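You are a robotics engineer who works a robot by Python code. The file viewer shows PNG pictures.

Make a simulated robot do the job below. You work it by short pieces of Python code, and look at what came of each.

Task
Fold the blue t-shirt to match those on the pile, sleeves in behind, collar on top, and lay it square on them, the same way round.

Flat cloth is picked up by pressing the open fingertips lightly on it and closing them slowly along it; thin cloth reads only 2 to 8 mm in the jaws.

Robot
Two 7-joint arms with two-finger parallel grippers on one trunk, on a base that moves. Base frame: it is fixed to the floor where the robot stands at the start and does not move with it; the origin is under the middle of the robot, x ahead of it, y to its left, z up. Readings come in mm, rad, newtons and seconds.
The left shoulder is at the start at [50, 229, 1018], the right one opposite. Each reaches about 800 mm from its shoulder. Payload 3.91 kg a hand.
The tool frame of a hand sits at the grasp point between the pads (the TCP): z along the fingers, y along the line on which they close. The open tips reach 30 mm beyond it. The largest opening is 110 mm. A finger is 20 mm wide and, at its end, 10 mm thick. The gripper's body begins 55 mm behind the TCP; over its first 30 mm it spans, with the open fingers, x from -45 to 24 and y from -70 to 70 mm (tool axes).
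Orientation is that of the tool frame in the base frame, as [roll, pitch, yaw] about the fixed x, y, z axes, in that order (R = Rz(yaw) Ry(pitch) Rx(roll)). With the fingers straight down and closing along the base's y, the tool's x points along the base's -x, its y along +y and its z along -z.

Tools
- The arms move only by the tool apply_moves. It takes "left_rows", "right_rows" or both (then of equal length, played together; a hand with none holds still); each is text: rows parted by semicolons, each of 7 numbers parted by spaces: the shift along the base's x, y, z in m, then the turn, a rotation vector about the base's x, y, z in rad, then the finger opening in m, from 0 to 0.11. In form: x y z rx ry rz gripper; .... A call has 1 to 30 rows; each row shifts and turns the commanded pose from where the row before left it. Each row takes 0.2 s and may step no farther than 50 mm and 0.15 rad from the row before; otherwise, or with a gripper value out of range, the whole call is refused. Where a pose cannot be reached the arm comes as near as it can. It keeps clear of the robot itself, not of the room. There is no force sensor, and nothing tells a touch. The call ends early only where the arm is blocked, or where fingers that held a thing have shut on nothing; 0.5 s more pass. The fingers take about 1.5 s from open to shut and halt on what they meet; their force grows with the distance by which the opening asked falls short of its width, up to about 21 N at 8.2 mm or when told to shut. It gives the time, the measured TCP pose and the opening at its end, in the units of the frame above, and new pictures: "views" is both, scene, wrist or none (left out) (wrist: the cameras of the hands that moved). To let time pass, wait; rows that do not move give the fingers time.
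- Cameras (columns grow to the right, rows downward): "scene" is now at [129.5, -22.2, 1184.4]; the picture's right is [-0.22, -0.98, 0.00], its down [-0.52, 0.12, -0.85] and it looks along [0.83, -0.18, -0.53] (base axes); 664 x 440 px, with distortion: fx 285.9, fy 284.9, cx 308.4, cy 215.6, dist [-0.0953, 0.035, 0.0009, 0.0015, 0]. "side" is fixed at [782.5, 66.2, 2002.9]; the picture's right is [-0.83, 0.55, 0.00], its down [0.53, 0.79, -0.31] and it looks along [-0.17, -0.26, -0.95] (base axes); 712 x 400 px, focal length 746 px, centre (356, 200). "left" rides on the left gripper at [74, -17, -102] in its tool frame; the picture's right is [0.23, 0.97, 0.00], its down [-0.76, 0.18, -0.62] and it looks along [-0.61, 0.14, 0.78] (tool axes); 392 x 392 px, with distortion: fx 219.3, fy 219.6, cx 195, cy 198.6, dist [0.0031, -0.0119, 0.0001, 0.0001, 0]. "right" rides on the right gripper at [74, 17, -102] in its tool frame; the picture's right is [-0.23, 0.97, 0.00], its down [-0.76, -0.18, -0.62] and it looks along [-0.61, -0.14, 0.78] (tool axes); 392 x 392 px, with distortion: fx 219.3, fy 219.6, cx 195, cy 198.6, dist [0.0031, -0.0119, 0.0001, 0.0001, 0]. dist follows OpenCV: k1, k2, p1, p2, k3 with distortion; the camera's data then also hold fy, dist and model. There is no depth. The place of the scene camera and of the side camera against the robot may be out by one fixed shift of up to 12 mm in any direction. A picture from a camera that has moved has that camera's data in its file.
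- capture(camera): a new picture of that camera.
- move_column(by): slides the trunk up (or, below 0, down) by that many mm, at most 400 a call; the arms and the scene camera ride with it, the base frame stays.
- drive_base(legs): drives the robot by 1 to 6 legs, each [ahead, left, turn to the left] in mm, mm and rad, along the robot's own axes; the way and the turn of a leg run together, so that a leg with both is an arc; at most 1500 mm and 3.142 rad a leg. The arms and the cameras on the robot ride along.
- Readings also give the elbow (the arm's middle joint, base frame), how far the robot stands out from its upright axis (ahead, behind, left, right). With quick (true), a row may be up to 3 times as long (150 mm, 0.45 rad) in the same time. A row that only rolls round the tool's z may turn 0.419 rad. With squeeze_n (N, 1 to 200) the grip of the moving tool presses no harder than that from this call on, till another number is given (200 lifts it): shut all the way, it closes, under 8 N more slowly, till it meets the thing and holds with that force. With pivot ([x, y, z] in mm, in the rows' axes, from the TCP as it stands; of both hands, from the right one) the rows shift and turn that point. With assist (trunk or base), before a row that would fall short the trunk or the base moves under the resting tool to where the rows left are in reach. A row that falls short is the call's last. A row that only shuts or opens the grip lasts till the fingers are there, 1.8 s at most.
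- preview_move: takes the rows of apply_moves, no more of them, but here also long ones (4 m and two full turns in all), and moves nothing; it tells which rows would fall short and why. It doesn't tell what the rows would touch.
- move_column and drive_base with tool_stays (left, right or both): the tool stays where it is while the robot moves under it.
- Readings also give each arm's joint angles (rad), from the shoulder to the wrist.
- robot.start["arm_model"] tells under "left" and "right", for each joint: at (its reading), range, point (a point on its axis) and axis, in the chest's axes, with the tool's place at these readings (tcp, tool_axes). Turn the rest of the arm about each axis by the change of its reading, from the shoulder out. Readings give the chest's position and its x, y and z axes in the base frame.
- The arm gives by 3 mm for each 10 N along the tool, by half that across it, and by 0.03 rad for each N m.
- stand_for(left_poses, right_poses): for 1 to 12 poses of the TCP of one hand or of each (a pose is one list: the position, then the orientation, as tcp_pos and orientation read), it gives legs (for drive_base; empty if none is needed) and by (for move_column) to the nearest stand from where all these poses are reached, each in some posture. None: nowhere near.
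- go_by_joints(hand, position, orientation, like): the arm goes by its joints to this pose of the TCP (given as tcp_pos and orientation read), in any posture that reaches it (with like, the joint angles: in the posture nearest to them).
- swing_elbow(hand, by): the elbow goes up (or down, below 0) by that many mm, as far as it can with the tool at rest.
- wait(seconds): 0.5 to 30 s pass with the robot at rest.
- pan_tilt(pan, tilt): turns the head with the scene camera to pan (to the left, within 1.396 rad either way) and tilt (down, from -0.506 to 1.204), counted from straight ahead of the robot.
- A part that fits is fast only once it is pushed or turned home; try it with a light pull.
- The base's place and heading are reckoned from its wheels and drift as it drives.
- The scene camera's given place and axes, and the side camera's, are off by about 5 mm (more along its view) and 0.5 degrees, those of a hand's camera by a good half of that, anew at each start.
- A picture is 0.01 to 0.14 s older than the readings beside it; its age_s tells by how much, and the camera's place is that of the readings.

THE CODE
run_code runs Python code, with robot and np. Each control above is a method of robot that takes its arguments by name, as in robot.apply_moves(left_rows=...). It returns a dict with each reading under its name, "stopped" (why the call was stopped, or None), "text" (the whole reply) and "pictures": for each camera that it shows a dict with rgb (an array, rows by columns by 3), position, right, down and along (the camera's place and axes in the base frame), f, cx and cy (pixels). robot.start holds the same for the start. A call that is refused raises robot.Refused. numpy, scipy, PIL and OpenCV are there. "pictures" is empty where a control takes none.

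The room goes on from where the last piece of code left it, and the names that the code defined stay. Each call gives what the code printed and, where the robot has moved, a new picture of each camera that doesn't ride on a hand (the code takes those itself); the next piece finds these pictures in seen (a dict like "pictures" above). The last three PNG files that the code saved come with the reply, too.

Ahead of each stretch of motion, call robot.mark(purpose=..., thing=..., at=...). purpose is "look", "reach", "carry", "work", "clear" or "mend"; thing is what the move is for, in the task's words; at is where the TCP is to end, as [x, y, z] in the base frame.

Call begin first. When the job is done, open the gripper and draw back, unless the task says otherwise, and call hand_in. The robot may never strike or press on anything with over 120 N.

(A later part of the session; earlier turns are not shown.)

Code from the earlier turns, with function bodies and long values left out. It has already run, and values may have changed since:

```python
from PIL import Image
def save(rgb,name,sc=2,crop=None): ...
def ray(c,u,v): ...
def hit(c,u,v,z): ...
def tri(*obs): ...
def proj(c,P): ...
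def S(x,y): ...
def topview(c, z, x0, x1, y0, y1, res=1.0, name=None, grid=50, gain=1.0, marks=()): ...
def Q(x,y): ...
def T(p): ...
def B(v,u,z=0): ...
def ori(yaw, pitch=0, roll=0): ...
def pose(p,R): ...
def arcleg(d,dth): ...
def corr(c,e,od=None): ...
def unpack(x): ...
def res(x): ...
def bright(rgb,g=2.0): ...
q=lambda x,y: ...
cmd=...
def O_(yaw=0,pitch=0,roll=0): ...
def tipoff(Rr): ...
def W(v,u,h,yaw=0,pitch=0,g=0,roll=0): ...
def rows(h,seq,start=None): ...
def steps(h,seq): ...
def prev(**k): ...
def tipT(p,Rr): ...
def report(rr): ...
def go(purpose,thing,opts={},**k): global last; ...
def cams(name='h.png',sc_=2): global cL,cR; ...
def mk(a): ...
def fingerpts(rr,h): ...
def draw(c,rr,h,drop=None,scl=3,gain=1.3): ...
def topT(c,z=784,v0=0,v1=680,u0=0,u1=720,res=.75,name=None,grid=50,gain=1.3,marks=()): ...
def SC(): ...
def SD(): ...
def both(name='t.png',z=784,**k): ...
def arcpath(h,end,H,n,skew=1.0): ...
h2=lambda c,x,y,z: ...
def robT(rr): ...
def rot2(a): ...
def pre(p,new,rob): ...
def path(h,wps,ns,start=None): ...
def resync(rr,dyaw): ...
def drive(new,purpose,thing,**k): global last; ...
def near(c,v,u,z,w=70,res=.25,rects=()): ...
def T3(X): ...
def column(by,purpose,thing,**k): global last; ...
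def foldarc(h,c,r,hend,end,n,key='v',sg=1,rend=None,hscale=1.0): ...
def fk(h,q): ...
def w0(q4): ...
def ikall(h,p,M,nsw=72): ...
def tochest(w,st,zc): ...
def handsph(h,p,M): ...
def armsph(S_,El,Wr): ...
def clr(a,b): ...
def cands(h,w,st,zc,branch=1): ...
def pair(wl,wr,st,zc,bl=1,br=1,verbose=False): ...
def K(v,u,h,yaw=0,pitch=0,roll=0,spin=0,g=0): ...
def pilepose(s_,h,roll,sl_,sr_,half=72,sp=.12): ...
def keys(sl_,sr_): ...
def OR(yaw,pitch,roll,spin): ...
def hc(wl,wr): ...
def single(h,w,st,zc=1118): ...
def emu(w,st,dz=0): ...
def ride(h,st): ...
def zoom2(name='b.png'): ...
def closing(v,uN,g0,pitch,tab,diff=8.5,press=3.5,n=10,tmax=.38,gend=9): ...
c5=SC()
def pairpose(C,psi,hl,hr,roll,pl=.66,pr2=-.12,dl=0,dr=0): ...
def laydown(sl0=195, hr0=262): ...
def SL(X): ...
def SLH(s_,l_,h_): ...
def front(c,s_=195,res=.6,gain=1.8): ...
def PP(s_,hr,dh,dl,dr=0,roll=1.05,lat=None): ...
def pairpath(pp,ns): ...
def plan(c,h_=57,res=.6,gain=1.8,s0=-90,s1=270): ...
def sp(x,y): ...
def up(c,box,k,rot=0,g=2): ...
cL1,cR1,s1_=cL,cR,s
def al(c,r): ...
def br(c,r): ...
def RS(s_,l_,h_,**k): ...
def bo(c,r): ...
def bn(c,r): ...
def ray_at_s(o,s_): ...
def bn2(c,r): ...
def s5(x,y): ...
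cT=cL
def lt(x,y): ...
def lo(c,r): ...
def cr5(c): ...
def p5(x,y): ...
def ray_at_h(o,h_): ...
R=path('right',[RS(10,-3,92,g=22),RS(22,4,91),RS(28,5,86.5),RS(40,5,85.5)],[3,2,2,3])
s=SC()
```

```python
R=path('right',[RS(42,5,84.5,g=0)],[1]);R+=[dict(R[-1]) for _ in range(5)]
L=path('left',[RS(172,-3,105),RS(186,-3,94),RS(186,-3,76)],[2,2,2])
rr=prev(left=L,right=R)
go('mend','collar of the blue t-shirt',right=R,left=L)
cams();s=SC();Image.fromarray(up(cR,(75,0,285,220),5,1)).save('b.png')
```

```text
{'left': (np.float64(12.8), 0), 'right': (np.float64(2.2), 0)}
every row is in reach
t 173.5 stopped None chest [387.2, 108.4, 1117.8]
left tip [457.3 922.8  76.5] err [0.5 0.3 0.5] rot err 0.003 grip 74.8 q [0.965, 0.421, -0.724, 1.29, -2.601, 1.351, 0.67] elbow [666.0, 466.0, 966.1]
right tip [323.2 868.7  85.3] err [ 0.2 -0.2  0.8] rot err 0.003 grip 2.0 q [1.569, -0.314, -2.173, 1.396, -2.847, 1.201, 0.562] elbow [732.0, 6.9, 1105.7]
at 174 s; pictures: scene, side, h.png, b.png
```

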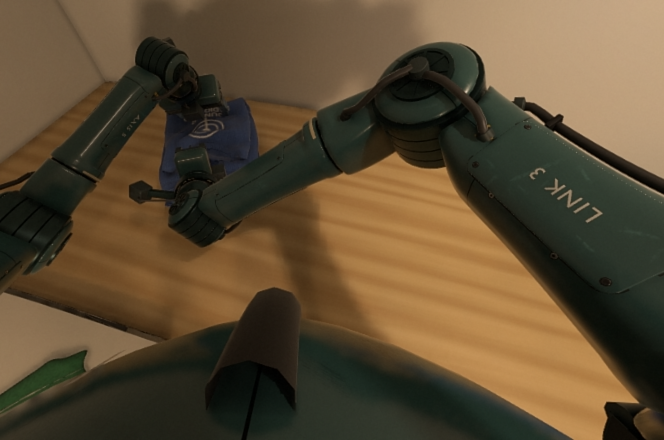

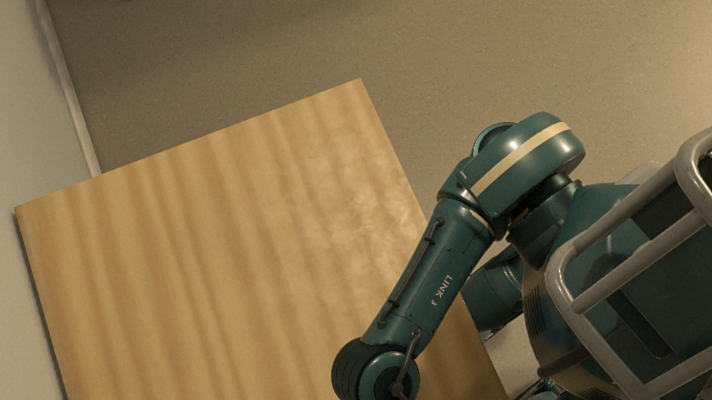

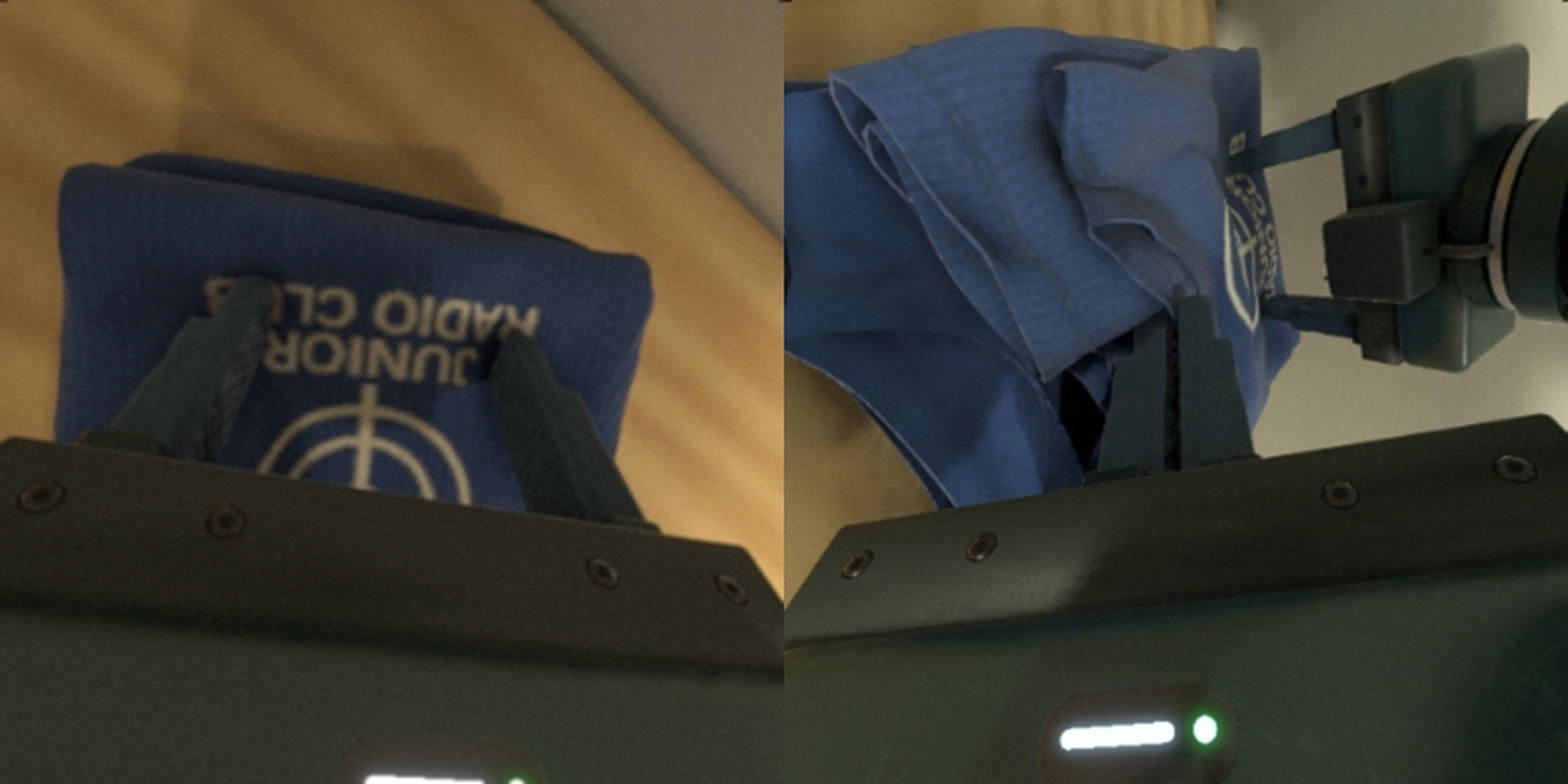

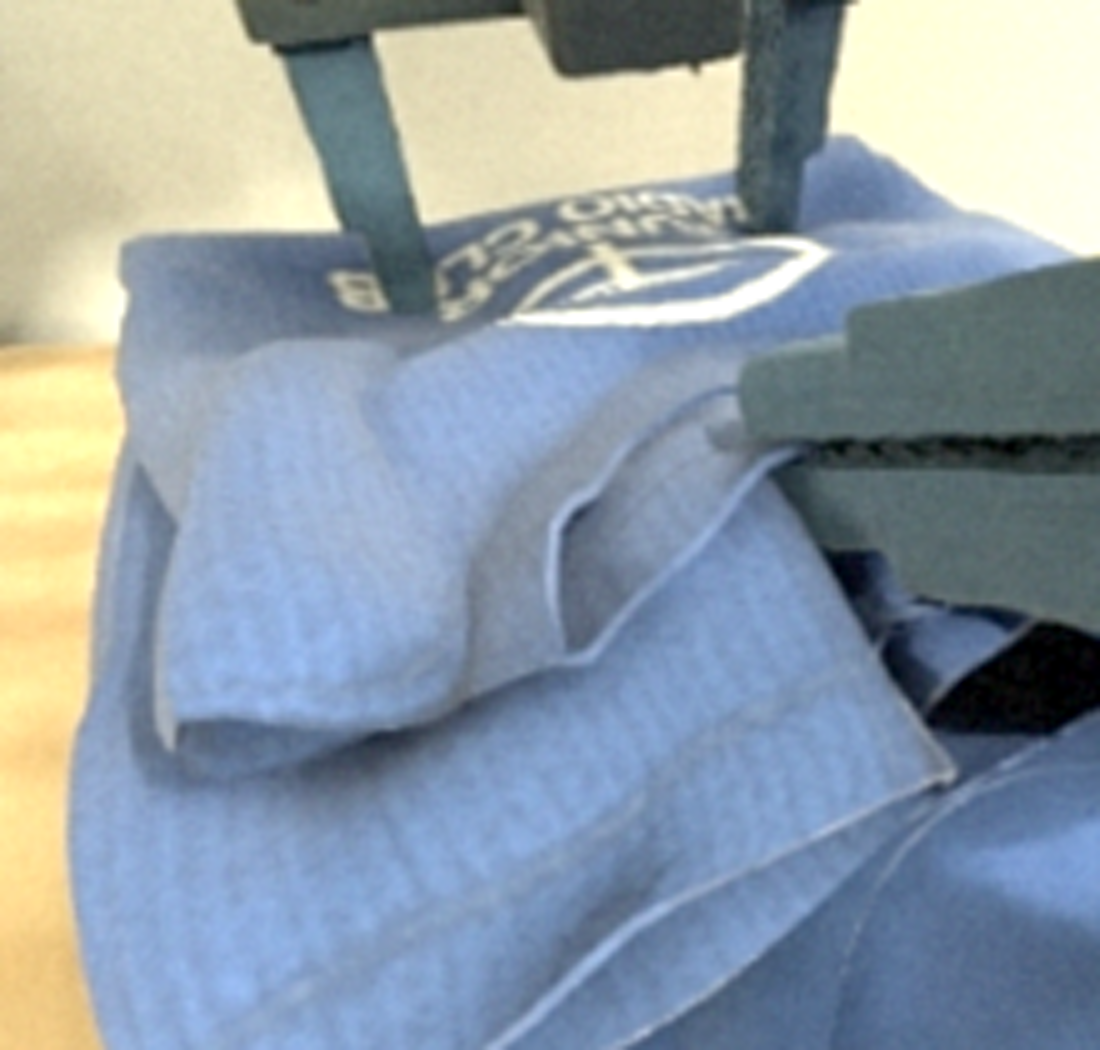

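```python
R=path('right',[RS(28,4,88),RS(2,3,88)],[3,6])
L=[dict(cmd['left']) for _ in range(3)]+path('left',[RS(160,-3,76)],[6])
print([hc(l,r) for l,r in zip(L,R)])
go('mend','collar of the blue t-shirt',right=R,left=L)
cams();s=SC();Image.fromarray(up(cR,(45,0,285,220),4.5,1)).save('b.png');Image.fromarray(cr5(s)).save('s.png')
```

```text
[72, 75, 79, 79, 79, 79, 79, 79, 79]
t 175.8 stopped None chest [387.0, 108.5, 1113.8]
left tip [433.5 911.3  76.4] err [ 0.1 -0.2  0.4] rot err 0.004 grip 74.8 q [0.916, 0.466, -0.721, 1.436, -2.606, 1.414, 0.73] elbow [653.1, 478.0, 954.2]
right tip [287.9 849.9  89.1] err [ 0.3 -0.3  1. ] rot err 0.004 grip 2.0 q [1.613, -0.307, -2.168, 1.56, -2.831, 1.33, 0.609] elbow [733.0, 5.1, 1115.1]
at 176 s; pictures: scene, side, h.png, b.png, s.png
```

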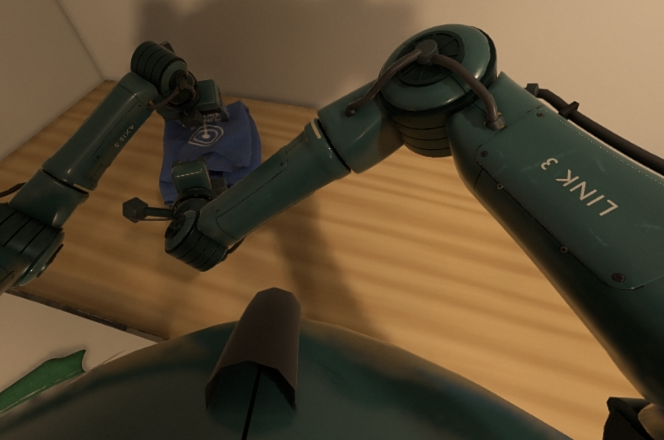

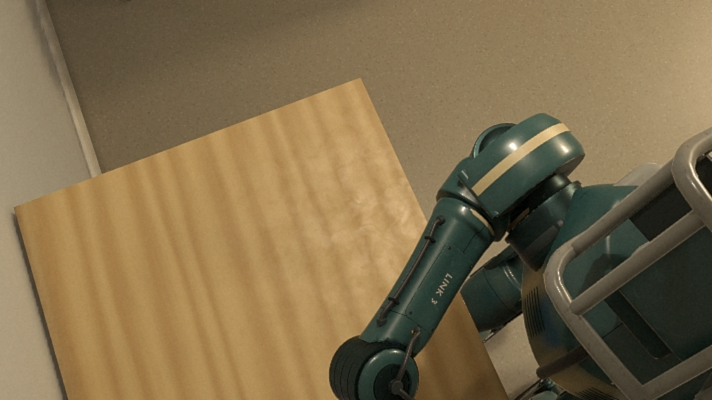

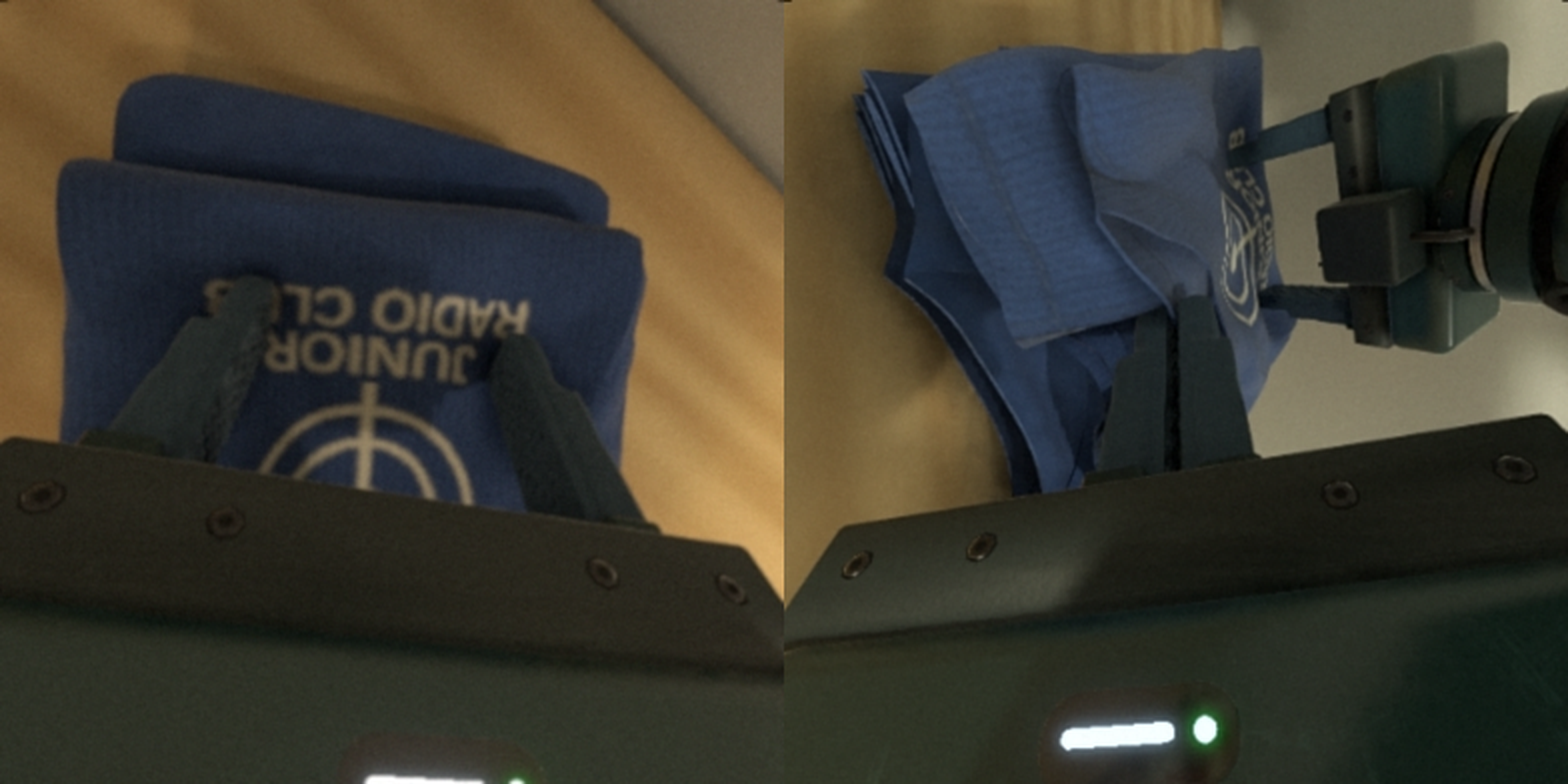

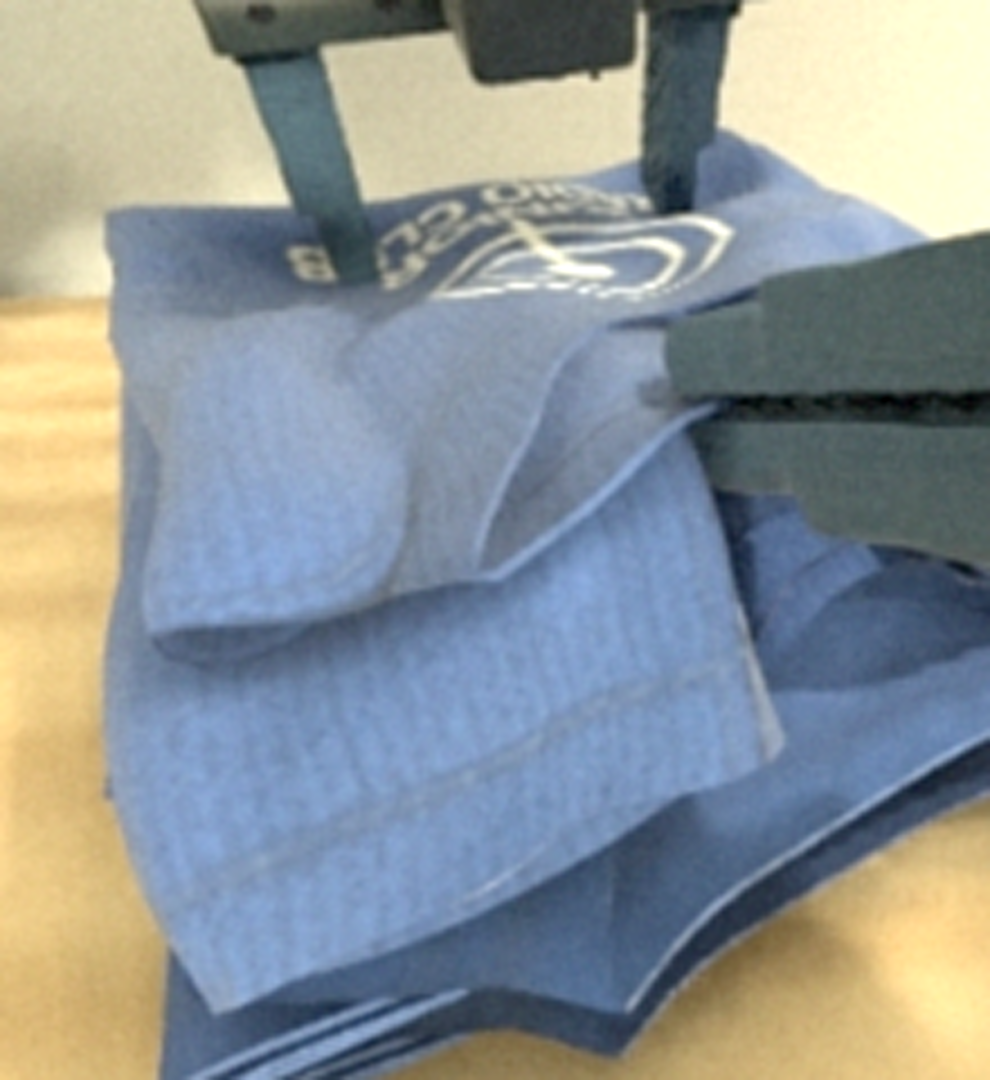

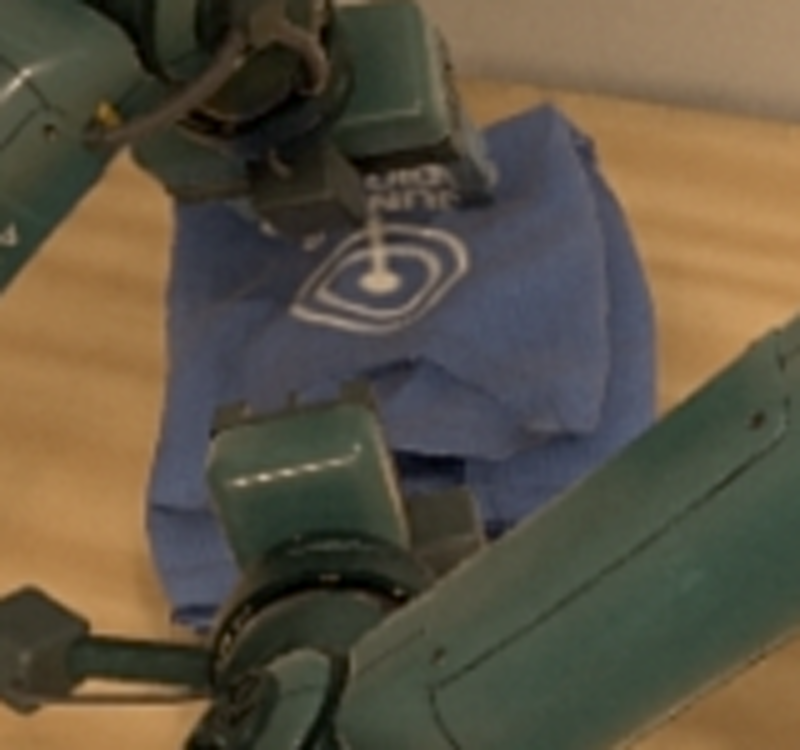

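```python
cLp,cRp,s_prev=cL,cR,s
L=path('left',[RS(160,-3,70)],[2]);L+=path('left',[RS(140,-3,70)],[5],start=L[-1])
R=[dict(cmd['right']) for _ in range(2)]+path('right',[RS(-18,2,87)],[5])
go('mend','collar of the blue t-shirt',right=R,left=L)
cams();s=SC();Image.fromarray(up(cR,(25,0,285,220),4.5,1)).save('b.png')
Image.fromarray(np.hstack([plan(cLp,80),plan(cL,80),plan(s,64)])).save('c.png')
```

```text
t 177.9 stopped None chest [387.0, 108.3, 1113.8]
left tip [416.  902.7  73.2] err [ 0.5 -0.5  3.1] rot err 0.011 grip 74.8 q [0.873, 0.494, -0.724, 1.536, -2.618, 1.442, 0.773] elbow [642.9, 486.1, 945.7]
right tip [270.  840.5  88.2] err [ 0.  -0.3  1.1] rot err 0.004 grip 2.0 q [1.613, -0.307, -2.166, 1.627, -2.834, 1.395, 0.628] elbow [732.9, 6.1, 1115.1]
at 178 s; pictures: scene, side, h.png, b.png, c.png
```

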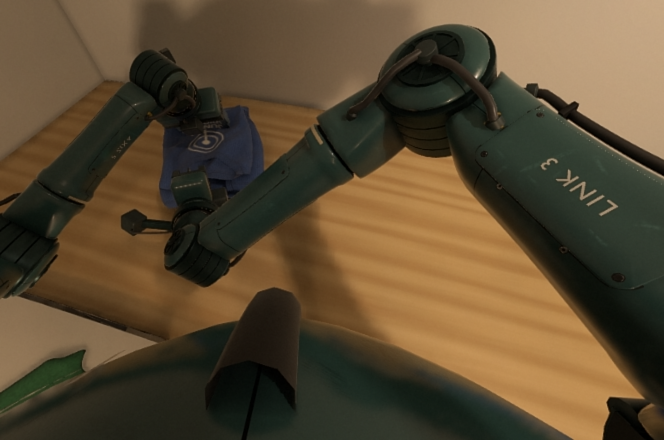

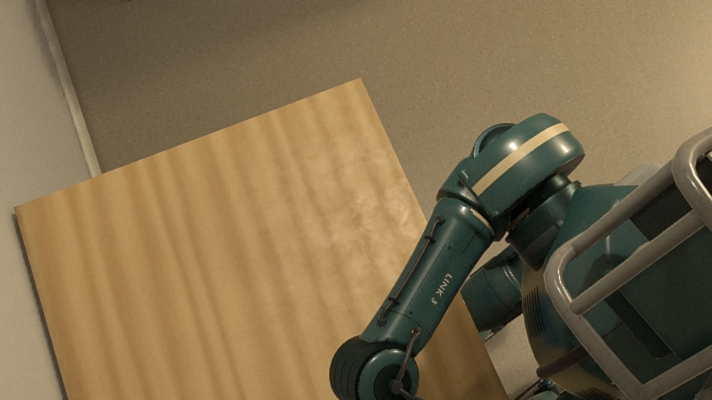

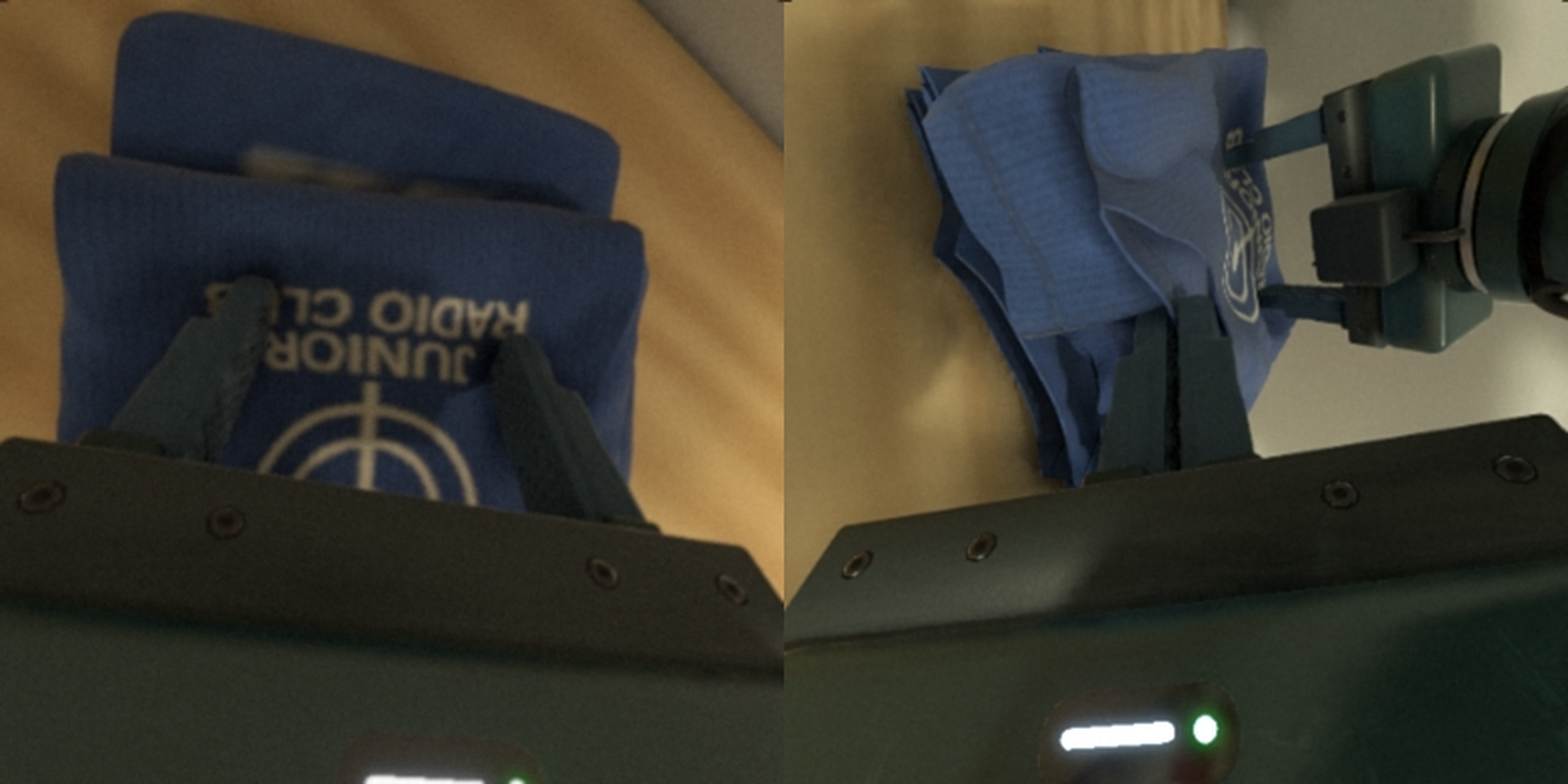

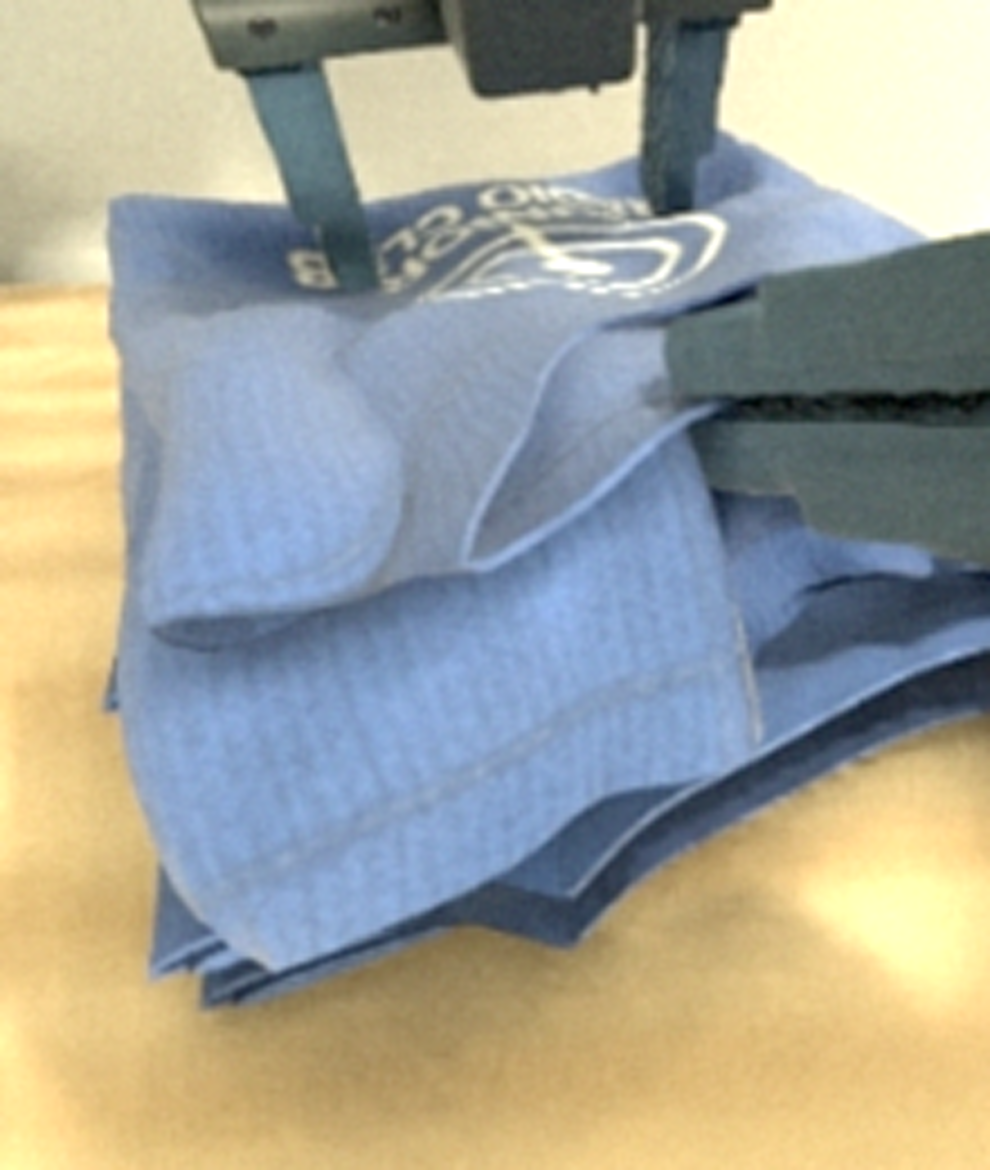

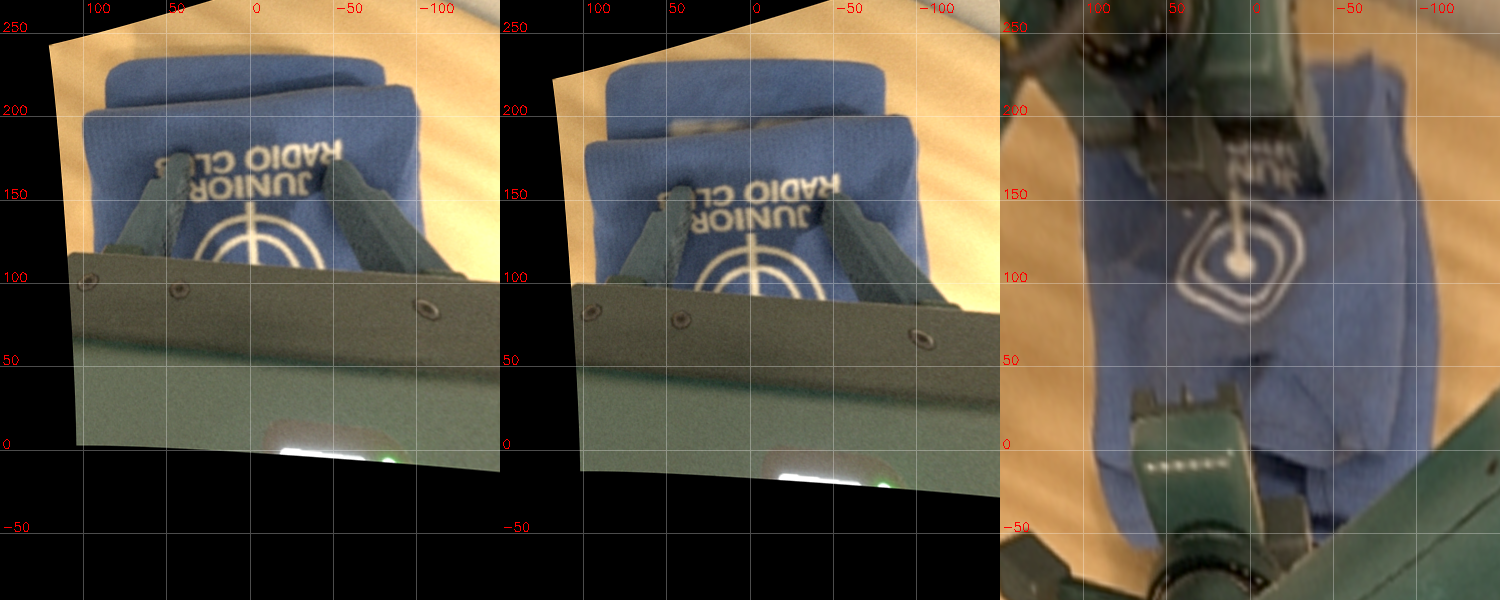

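```python
print('far edge',[ray_at_h((cL,x/2,y/2),48) for x,y in ((175,11),(360,52),(560,110))])
L1=path('left',[RS(143,-3,108),RS(215,0,118,roll=.45,pitch=.02,g=95),RS(266,0,85,roll=.35,pitch=0),RS(269,0,46)],[3,4,4,3])
L2=path('left',[RS(234,0,46)],[6],start=L1[-1])
R2=path('right',[dict(),RS(-44,2,87)],[1,5])
rr=prev(left=L1+L2,right=[dict(cmd['right']) for _ in L1]+R2)
w=L1[-1];print('cam',T3(w['p']+w['R'].apply([74,-17,-102])),SL(w['p']+w['R'].apply([74,-17,-102])))
print([T(hit(c5,*p,781)) for p in ((200,95),(300,107),(105,82))])
```

```text
far edge [array([252. ,  83.1,  48. ]), array([255.5,  16.1,  48. ]), array([255.5, -71.5,  48. ])]
{'left': (np.float64(24.5), 0.041), 'right': (np.float64(8.8), 0)}
left hand would fall short: row 10, 11, 12, 14 (row 10: the arm is stretched; short by 13.0 mm and 0.017 rad; another posture of the arm reaches the last pose; with assist the robot looks for a place from which the rows are in reach)
cam [554.1 989.8 198.8] [302.6  17.  198.8]
[array([ 648.6, 1068.3]), array([656. , 760.1]), array([ 655.9, 1420.3])]
at 178 s; pictures: scene, side
```

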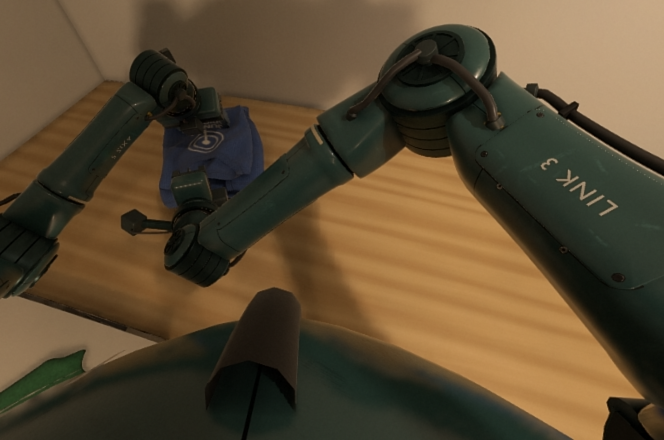

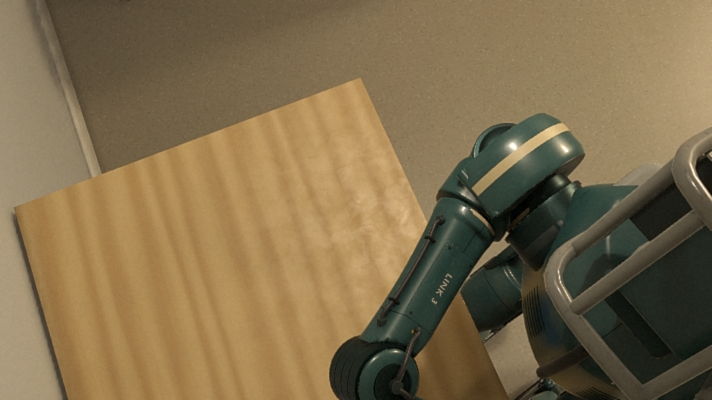

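```python
for ro in (.5,.56,.62):
    L1=path('left',[RS(143,-3,108),RS(215,0,114,roll=ro+.03,pitch=.02,g=95),RS(266,0,80,roll=ro,pitch=0),RS(271,0,46)],[3,4,4,3])
    L2=path('left',[RS(238,0,46)],[6],start=L1[-1])
    rr=prev(left=L1+L2,right=[dict(cmd['right']) for _ in L1]+R2)
    if 'every row' in rr['text']: break
print(ro)
if 'every row' in rr['text']:
    go('mend','top shirt of the pile, slide it back square',left=L1)
    cams();s=SC();Image.fromarray(up(cR,(25,0,285,220),4.5,1)).save('b.png');Image.fromarray(cr5(s)).save('s.png')
```

```text
{'left': (np.float64(23.8), 0.025), 'right': (np.float64(8.8), 0)}
left hand would fall short: row 13 (row 13: joint 4 at its end (1 is at the shoulder); short by 12.0 mm and 0.0 rad; another posture of the arm reaches the last pose; with assist the robot looks for a place from which the rows are in reach)
{'left': (np.float64(23.3), 0.018), 'right': (np.float64(8.8), 0)}
every row is in reach
0.56
t 181.3 stopped None chest [387.1, 108.5, 1116.8]
left tip [532.5 960.2  45.9] err [-0.5 -0.8 -0.1] rot err 0.007 grip 95.0 q [1.286, 0.127, -0.895, 0.391, -2.496, 1.011, 0.447] elbow [725.0, 378.0, 1041.9]
right tip [270.2 840.5  88. ] err [ 0.3 -0.3  1. ] rot err 0.003 grip 2.0 q [1.607, -0.309, -2.171, 1.621, -2.838, 1.393, 0.632] elbow [732.9, 6.1, 1116.0]
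at 182 s; pictures: scene, side, h.png, b.png, s.png
```

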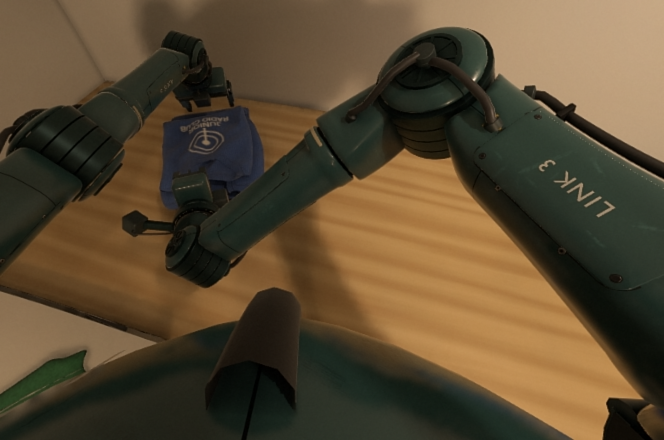

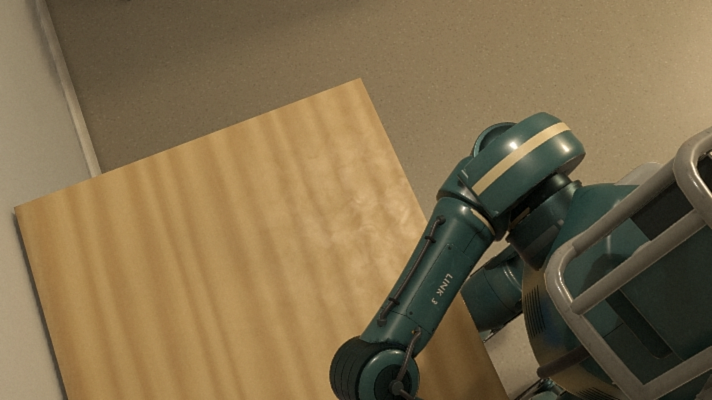

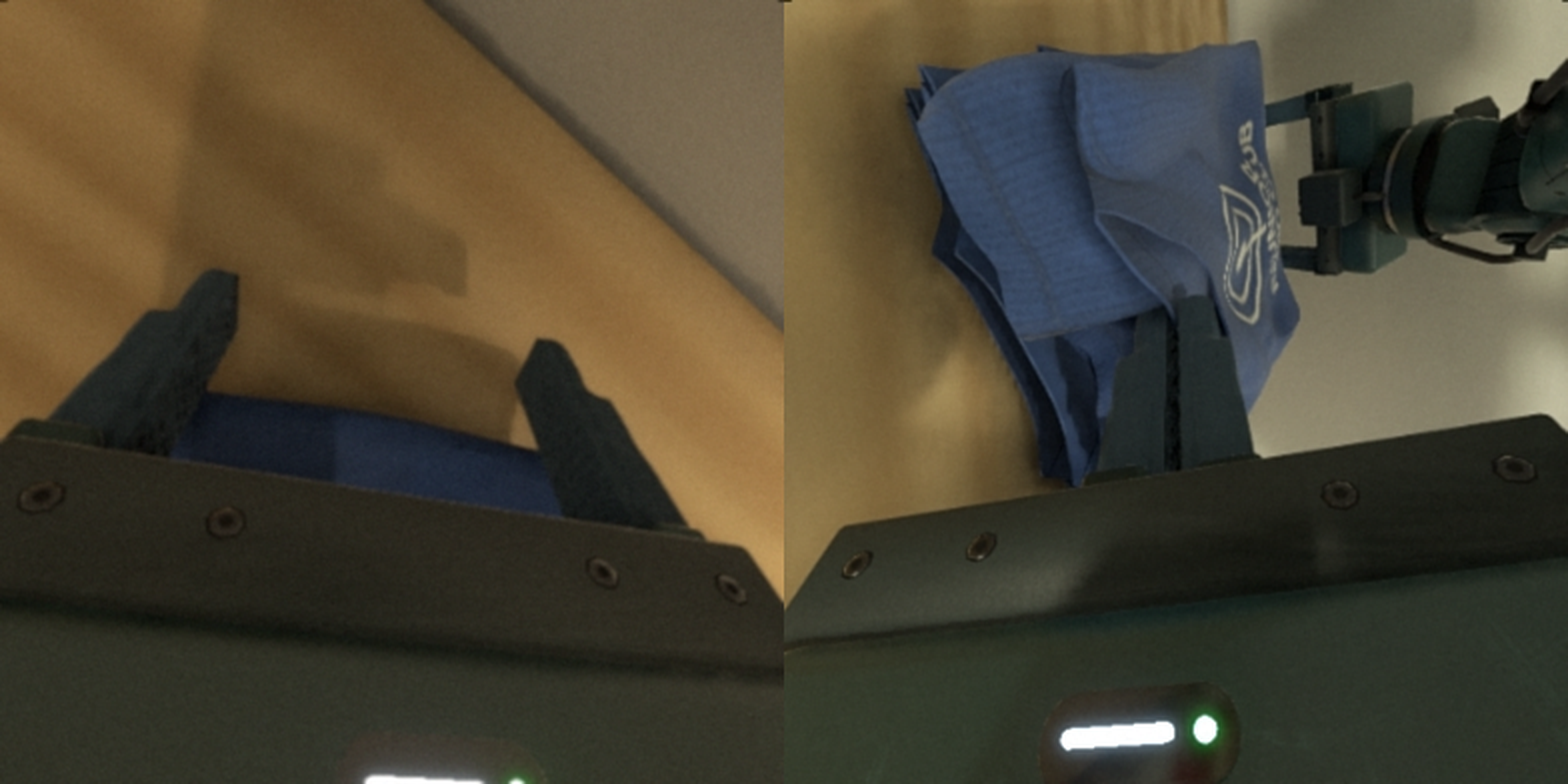

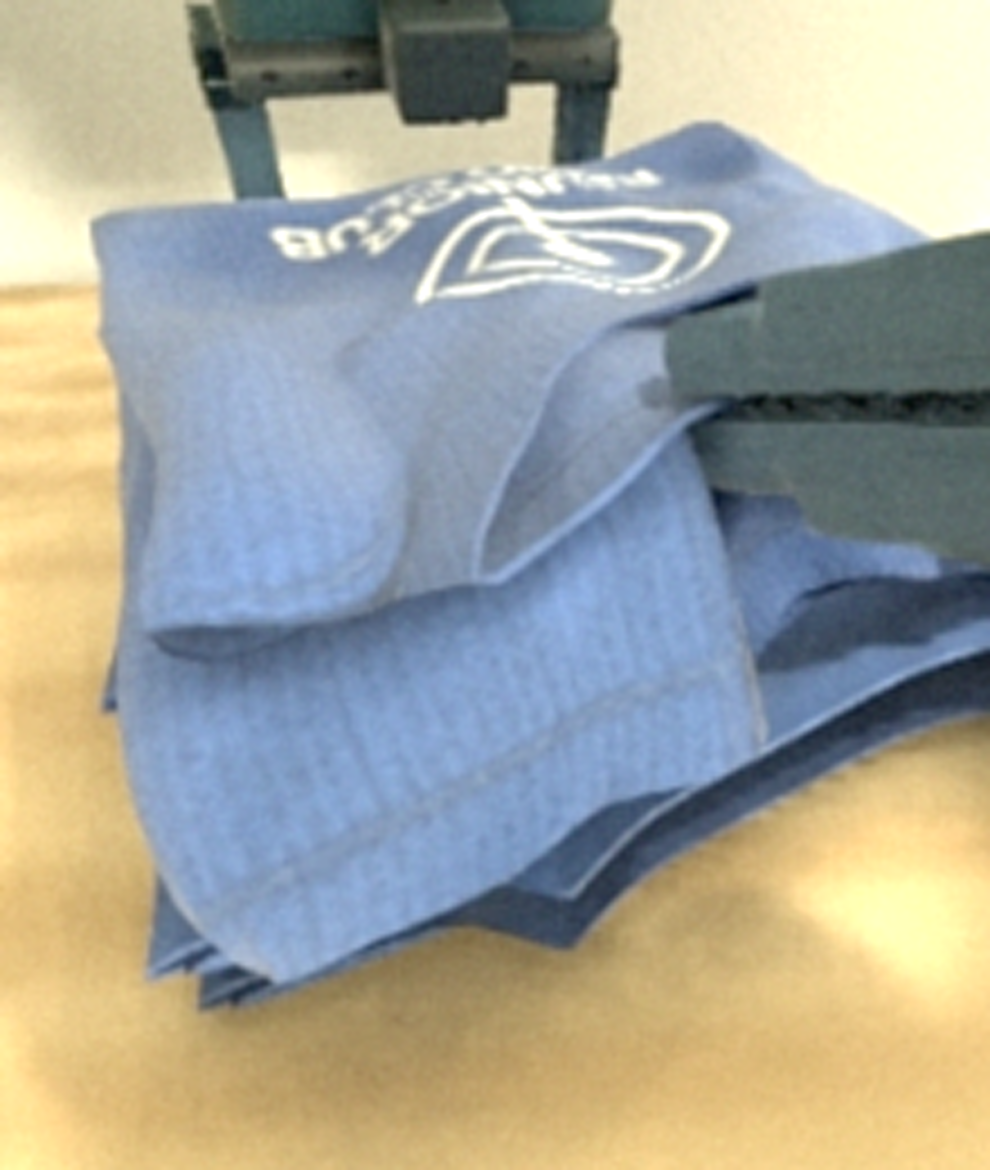

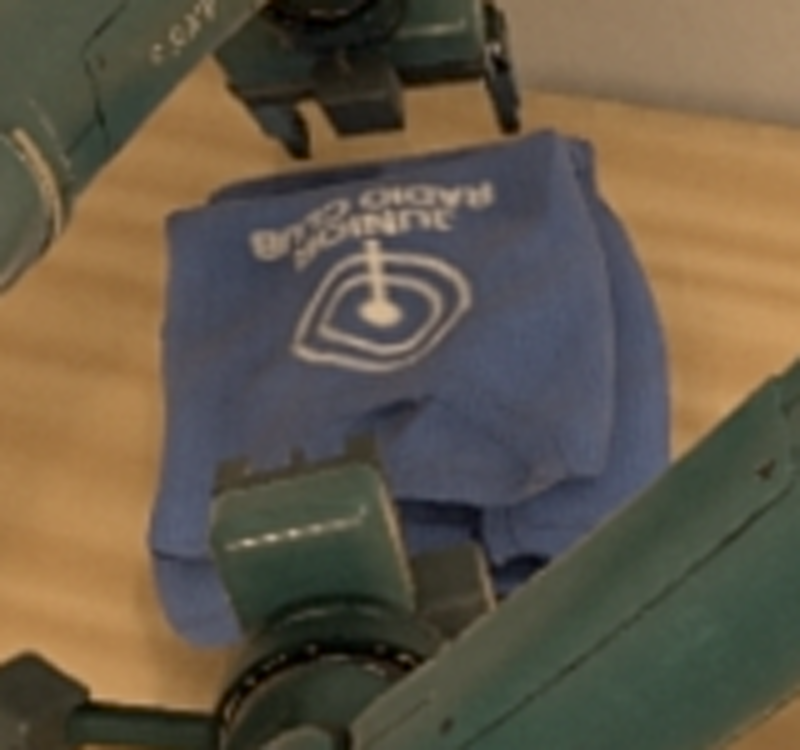

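```python
print('far edge',[ray_at_h((cL,x/2,y/2),50) for x,y in ((215,393),(380,413),(535,451))])
R2=path('right',[dict(),RS(-40,2,87)],[2,5])
L2=path('left',[RS(236,0,46)],[7])
go('mend','top shirt of the pile, slide it back square',left=L2,right=R2)
cams();s=SC();Image.fromarray(up(cR,(25,0,285,220),4.5,1)).save('b.png');Image.fromarray(cr5(s)).save('s.png')
```

```text
far edge [array([246.2,  52.3,  50. ]), array([249.2,  -3.8,  50. ]), array([245.3, -63.7,  50. ])]
t 183.3 stopped None chest [387.0, 108.5, 1116.9]
left tip [500.7 945.9  46.1] err [-0.3 -0.4  0.1] rot err 0.002 grip 95.0 q [1.154, 0.297, -0.918, 0.838, -2.534, 1.187, 0.628] elbow [701.9, 428.0, 1006.0]
right tip [250.6 831.5  88.4] err [ 0.7 -0.2  1.3] rot err 0.005 grip 2.0 q [1.604, -0.316, -2.168, 1.686, -2.838, 1.463, 0.649] elbow [732.2, 8.0, 1115.0]
at 184 s; pictures: scene, side, h.png, b.png, s.png
```

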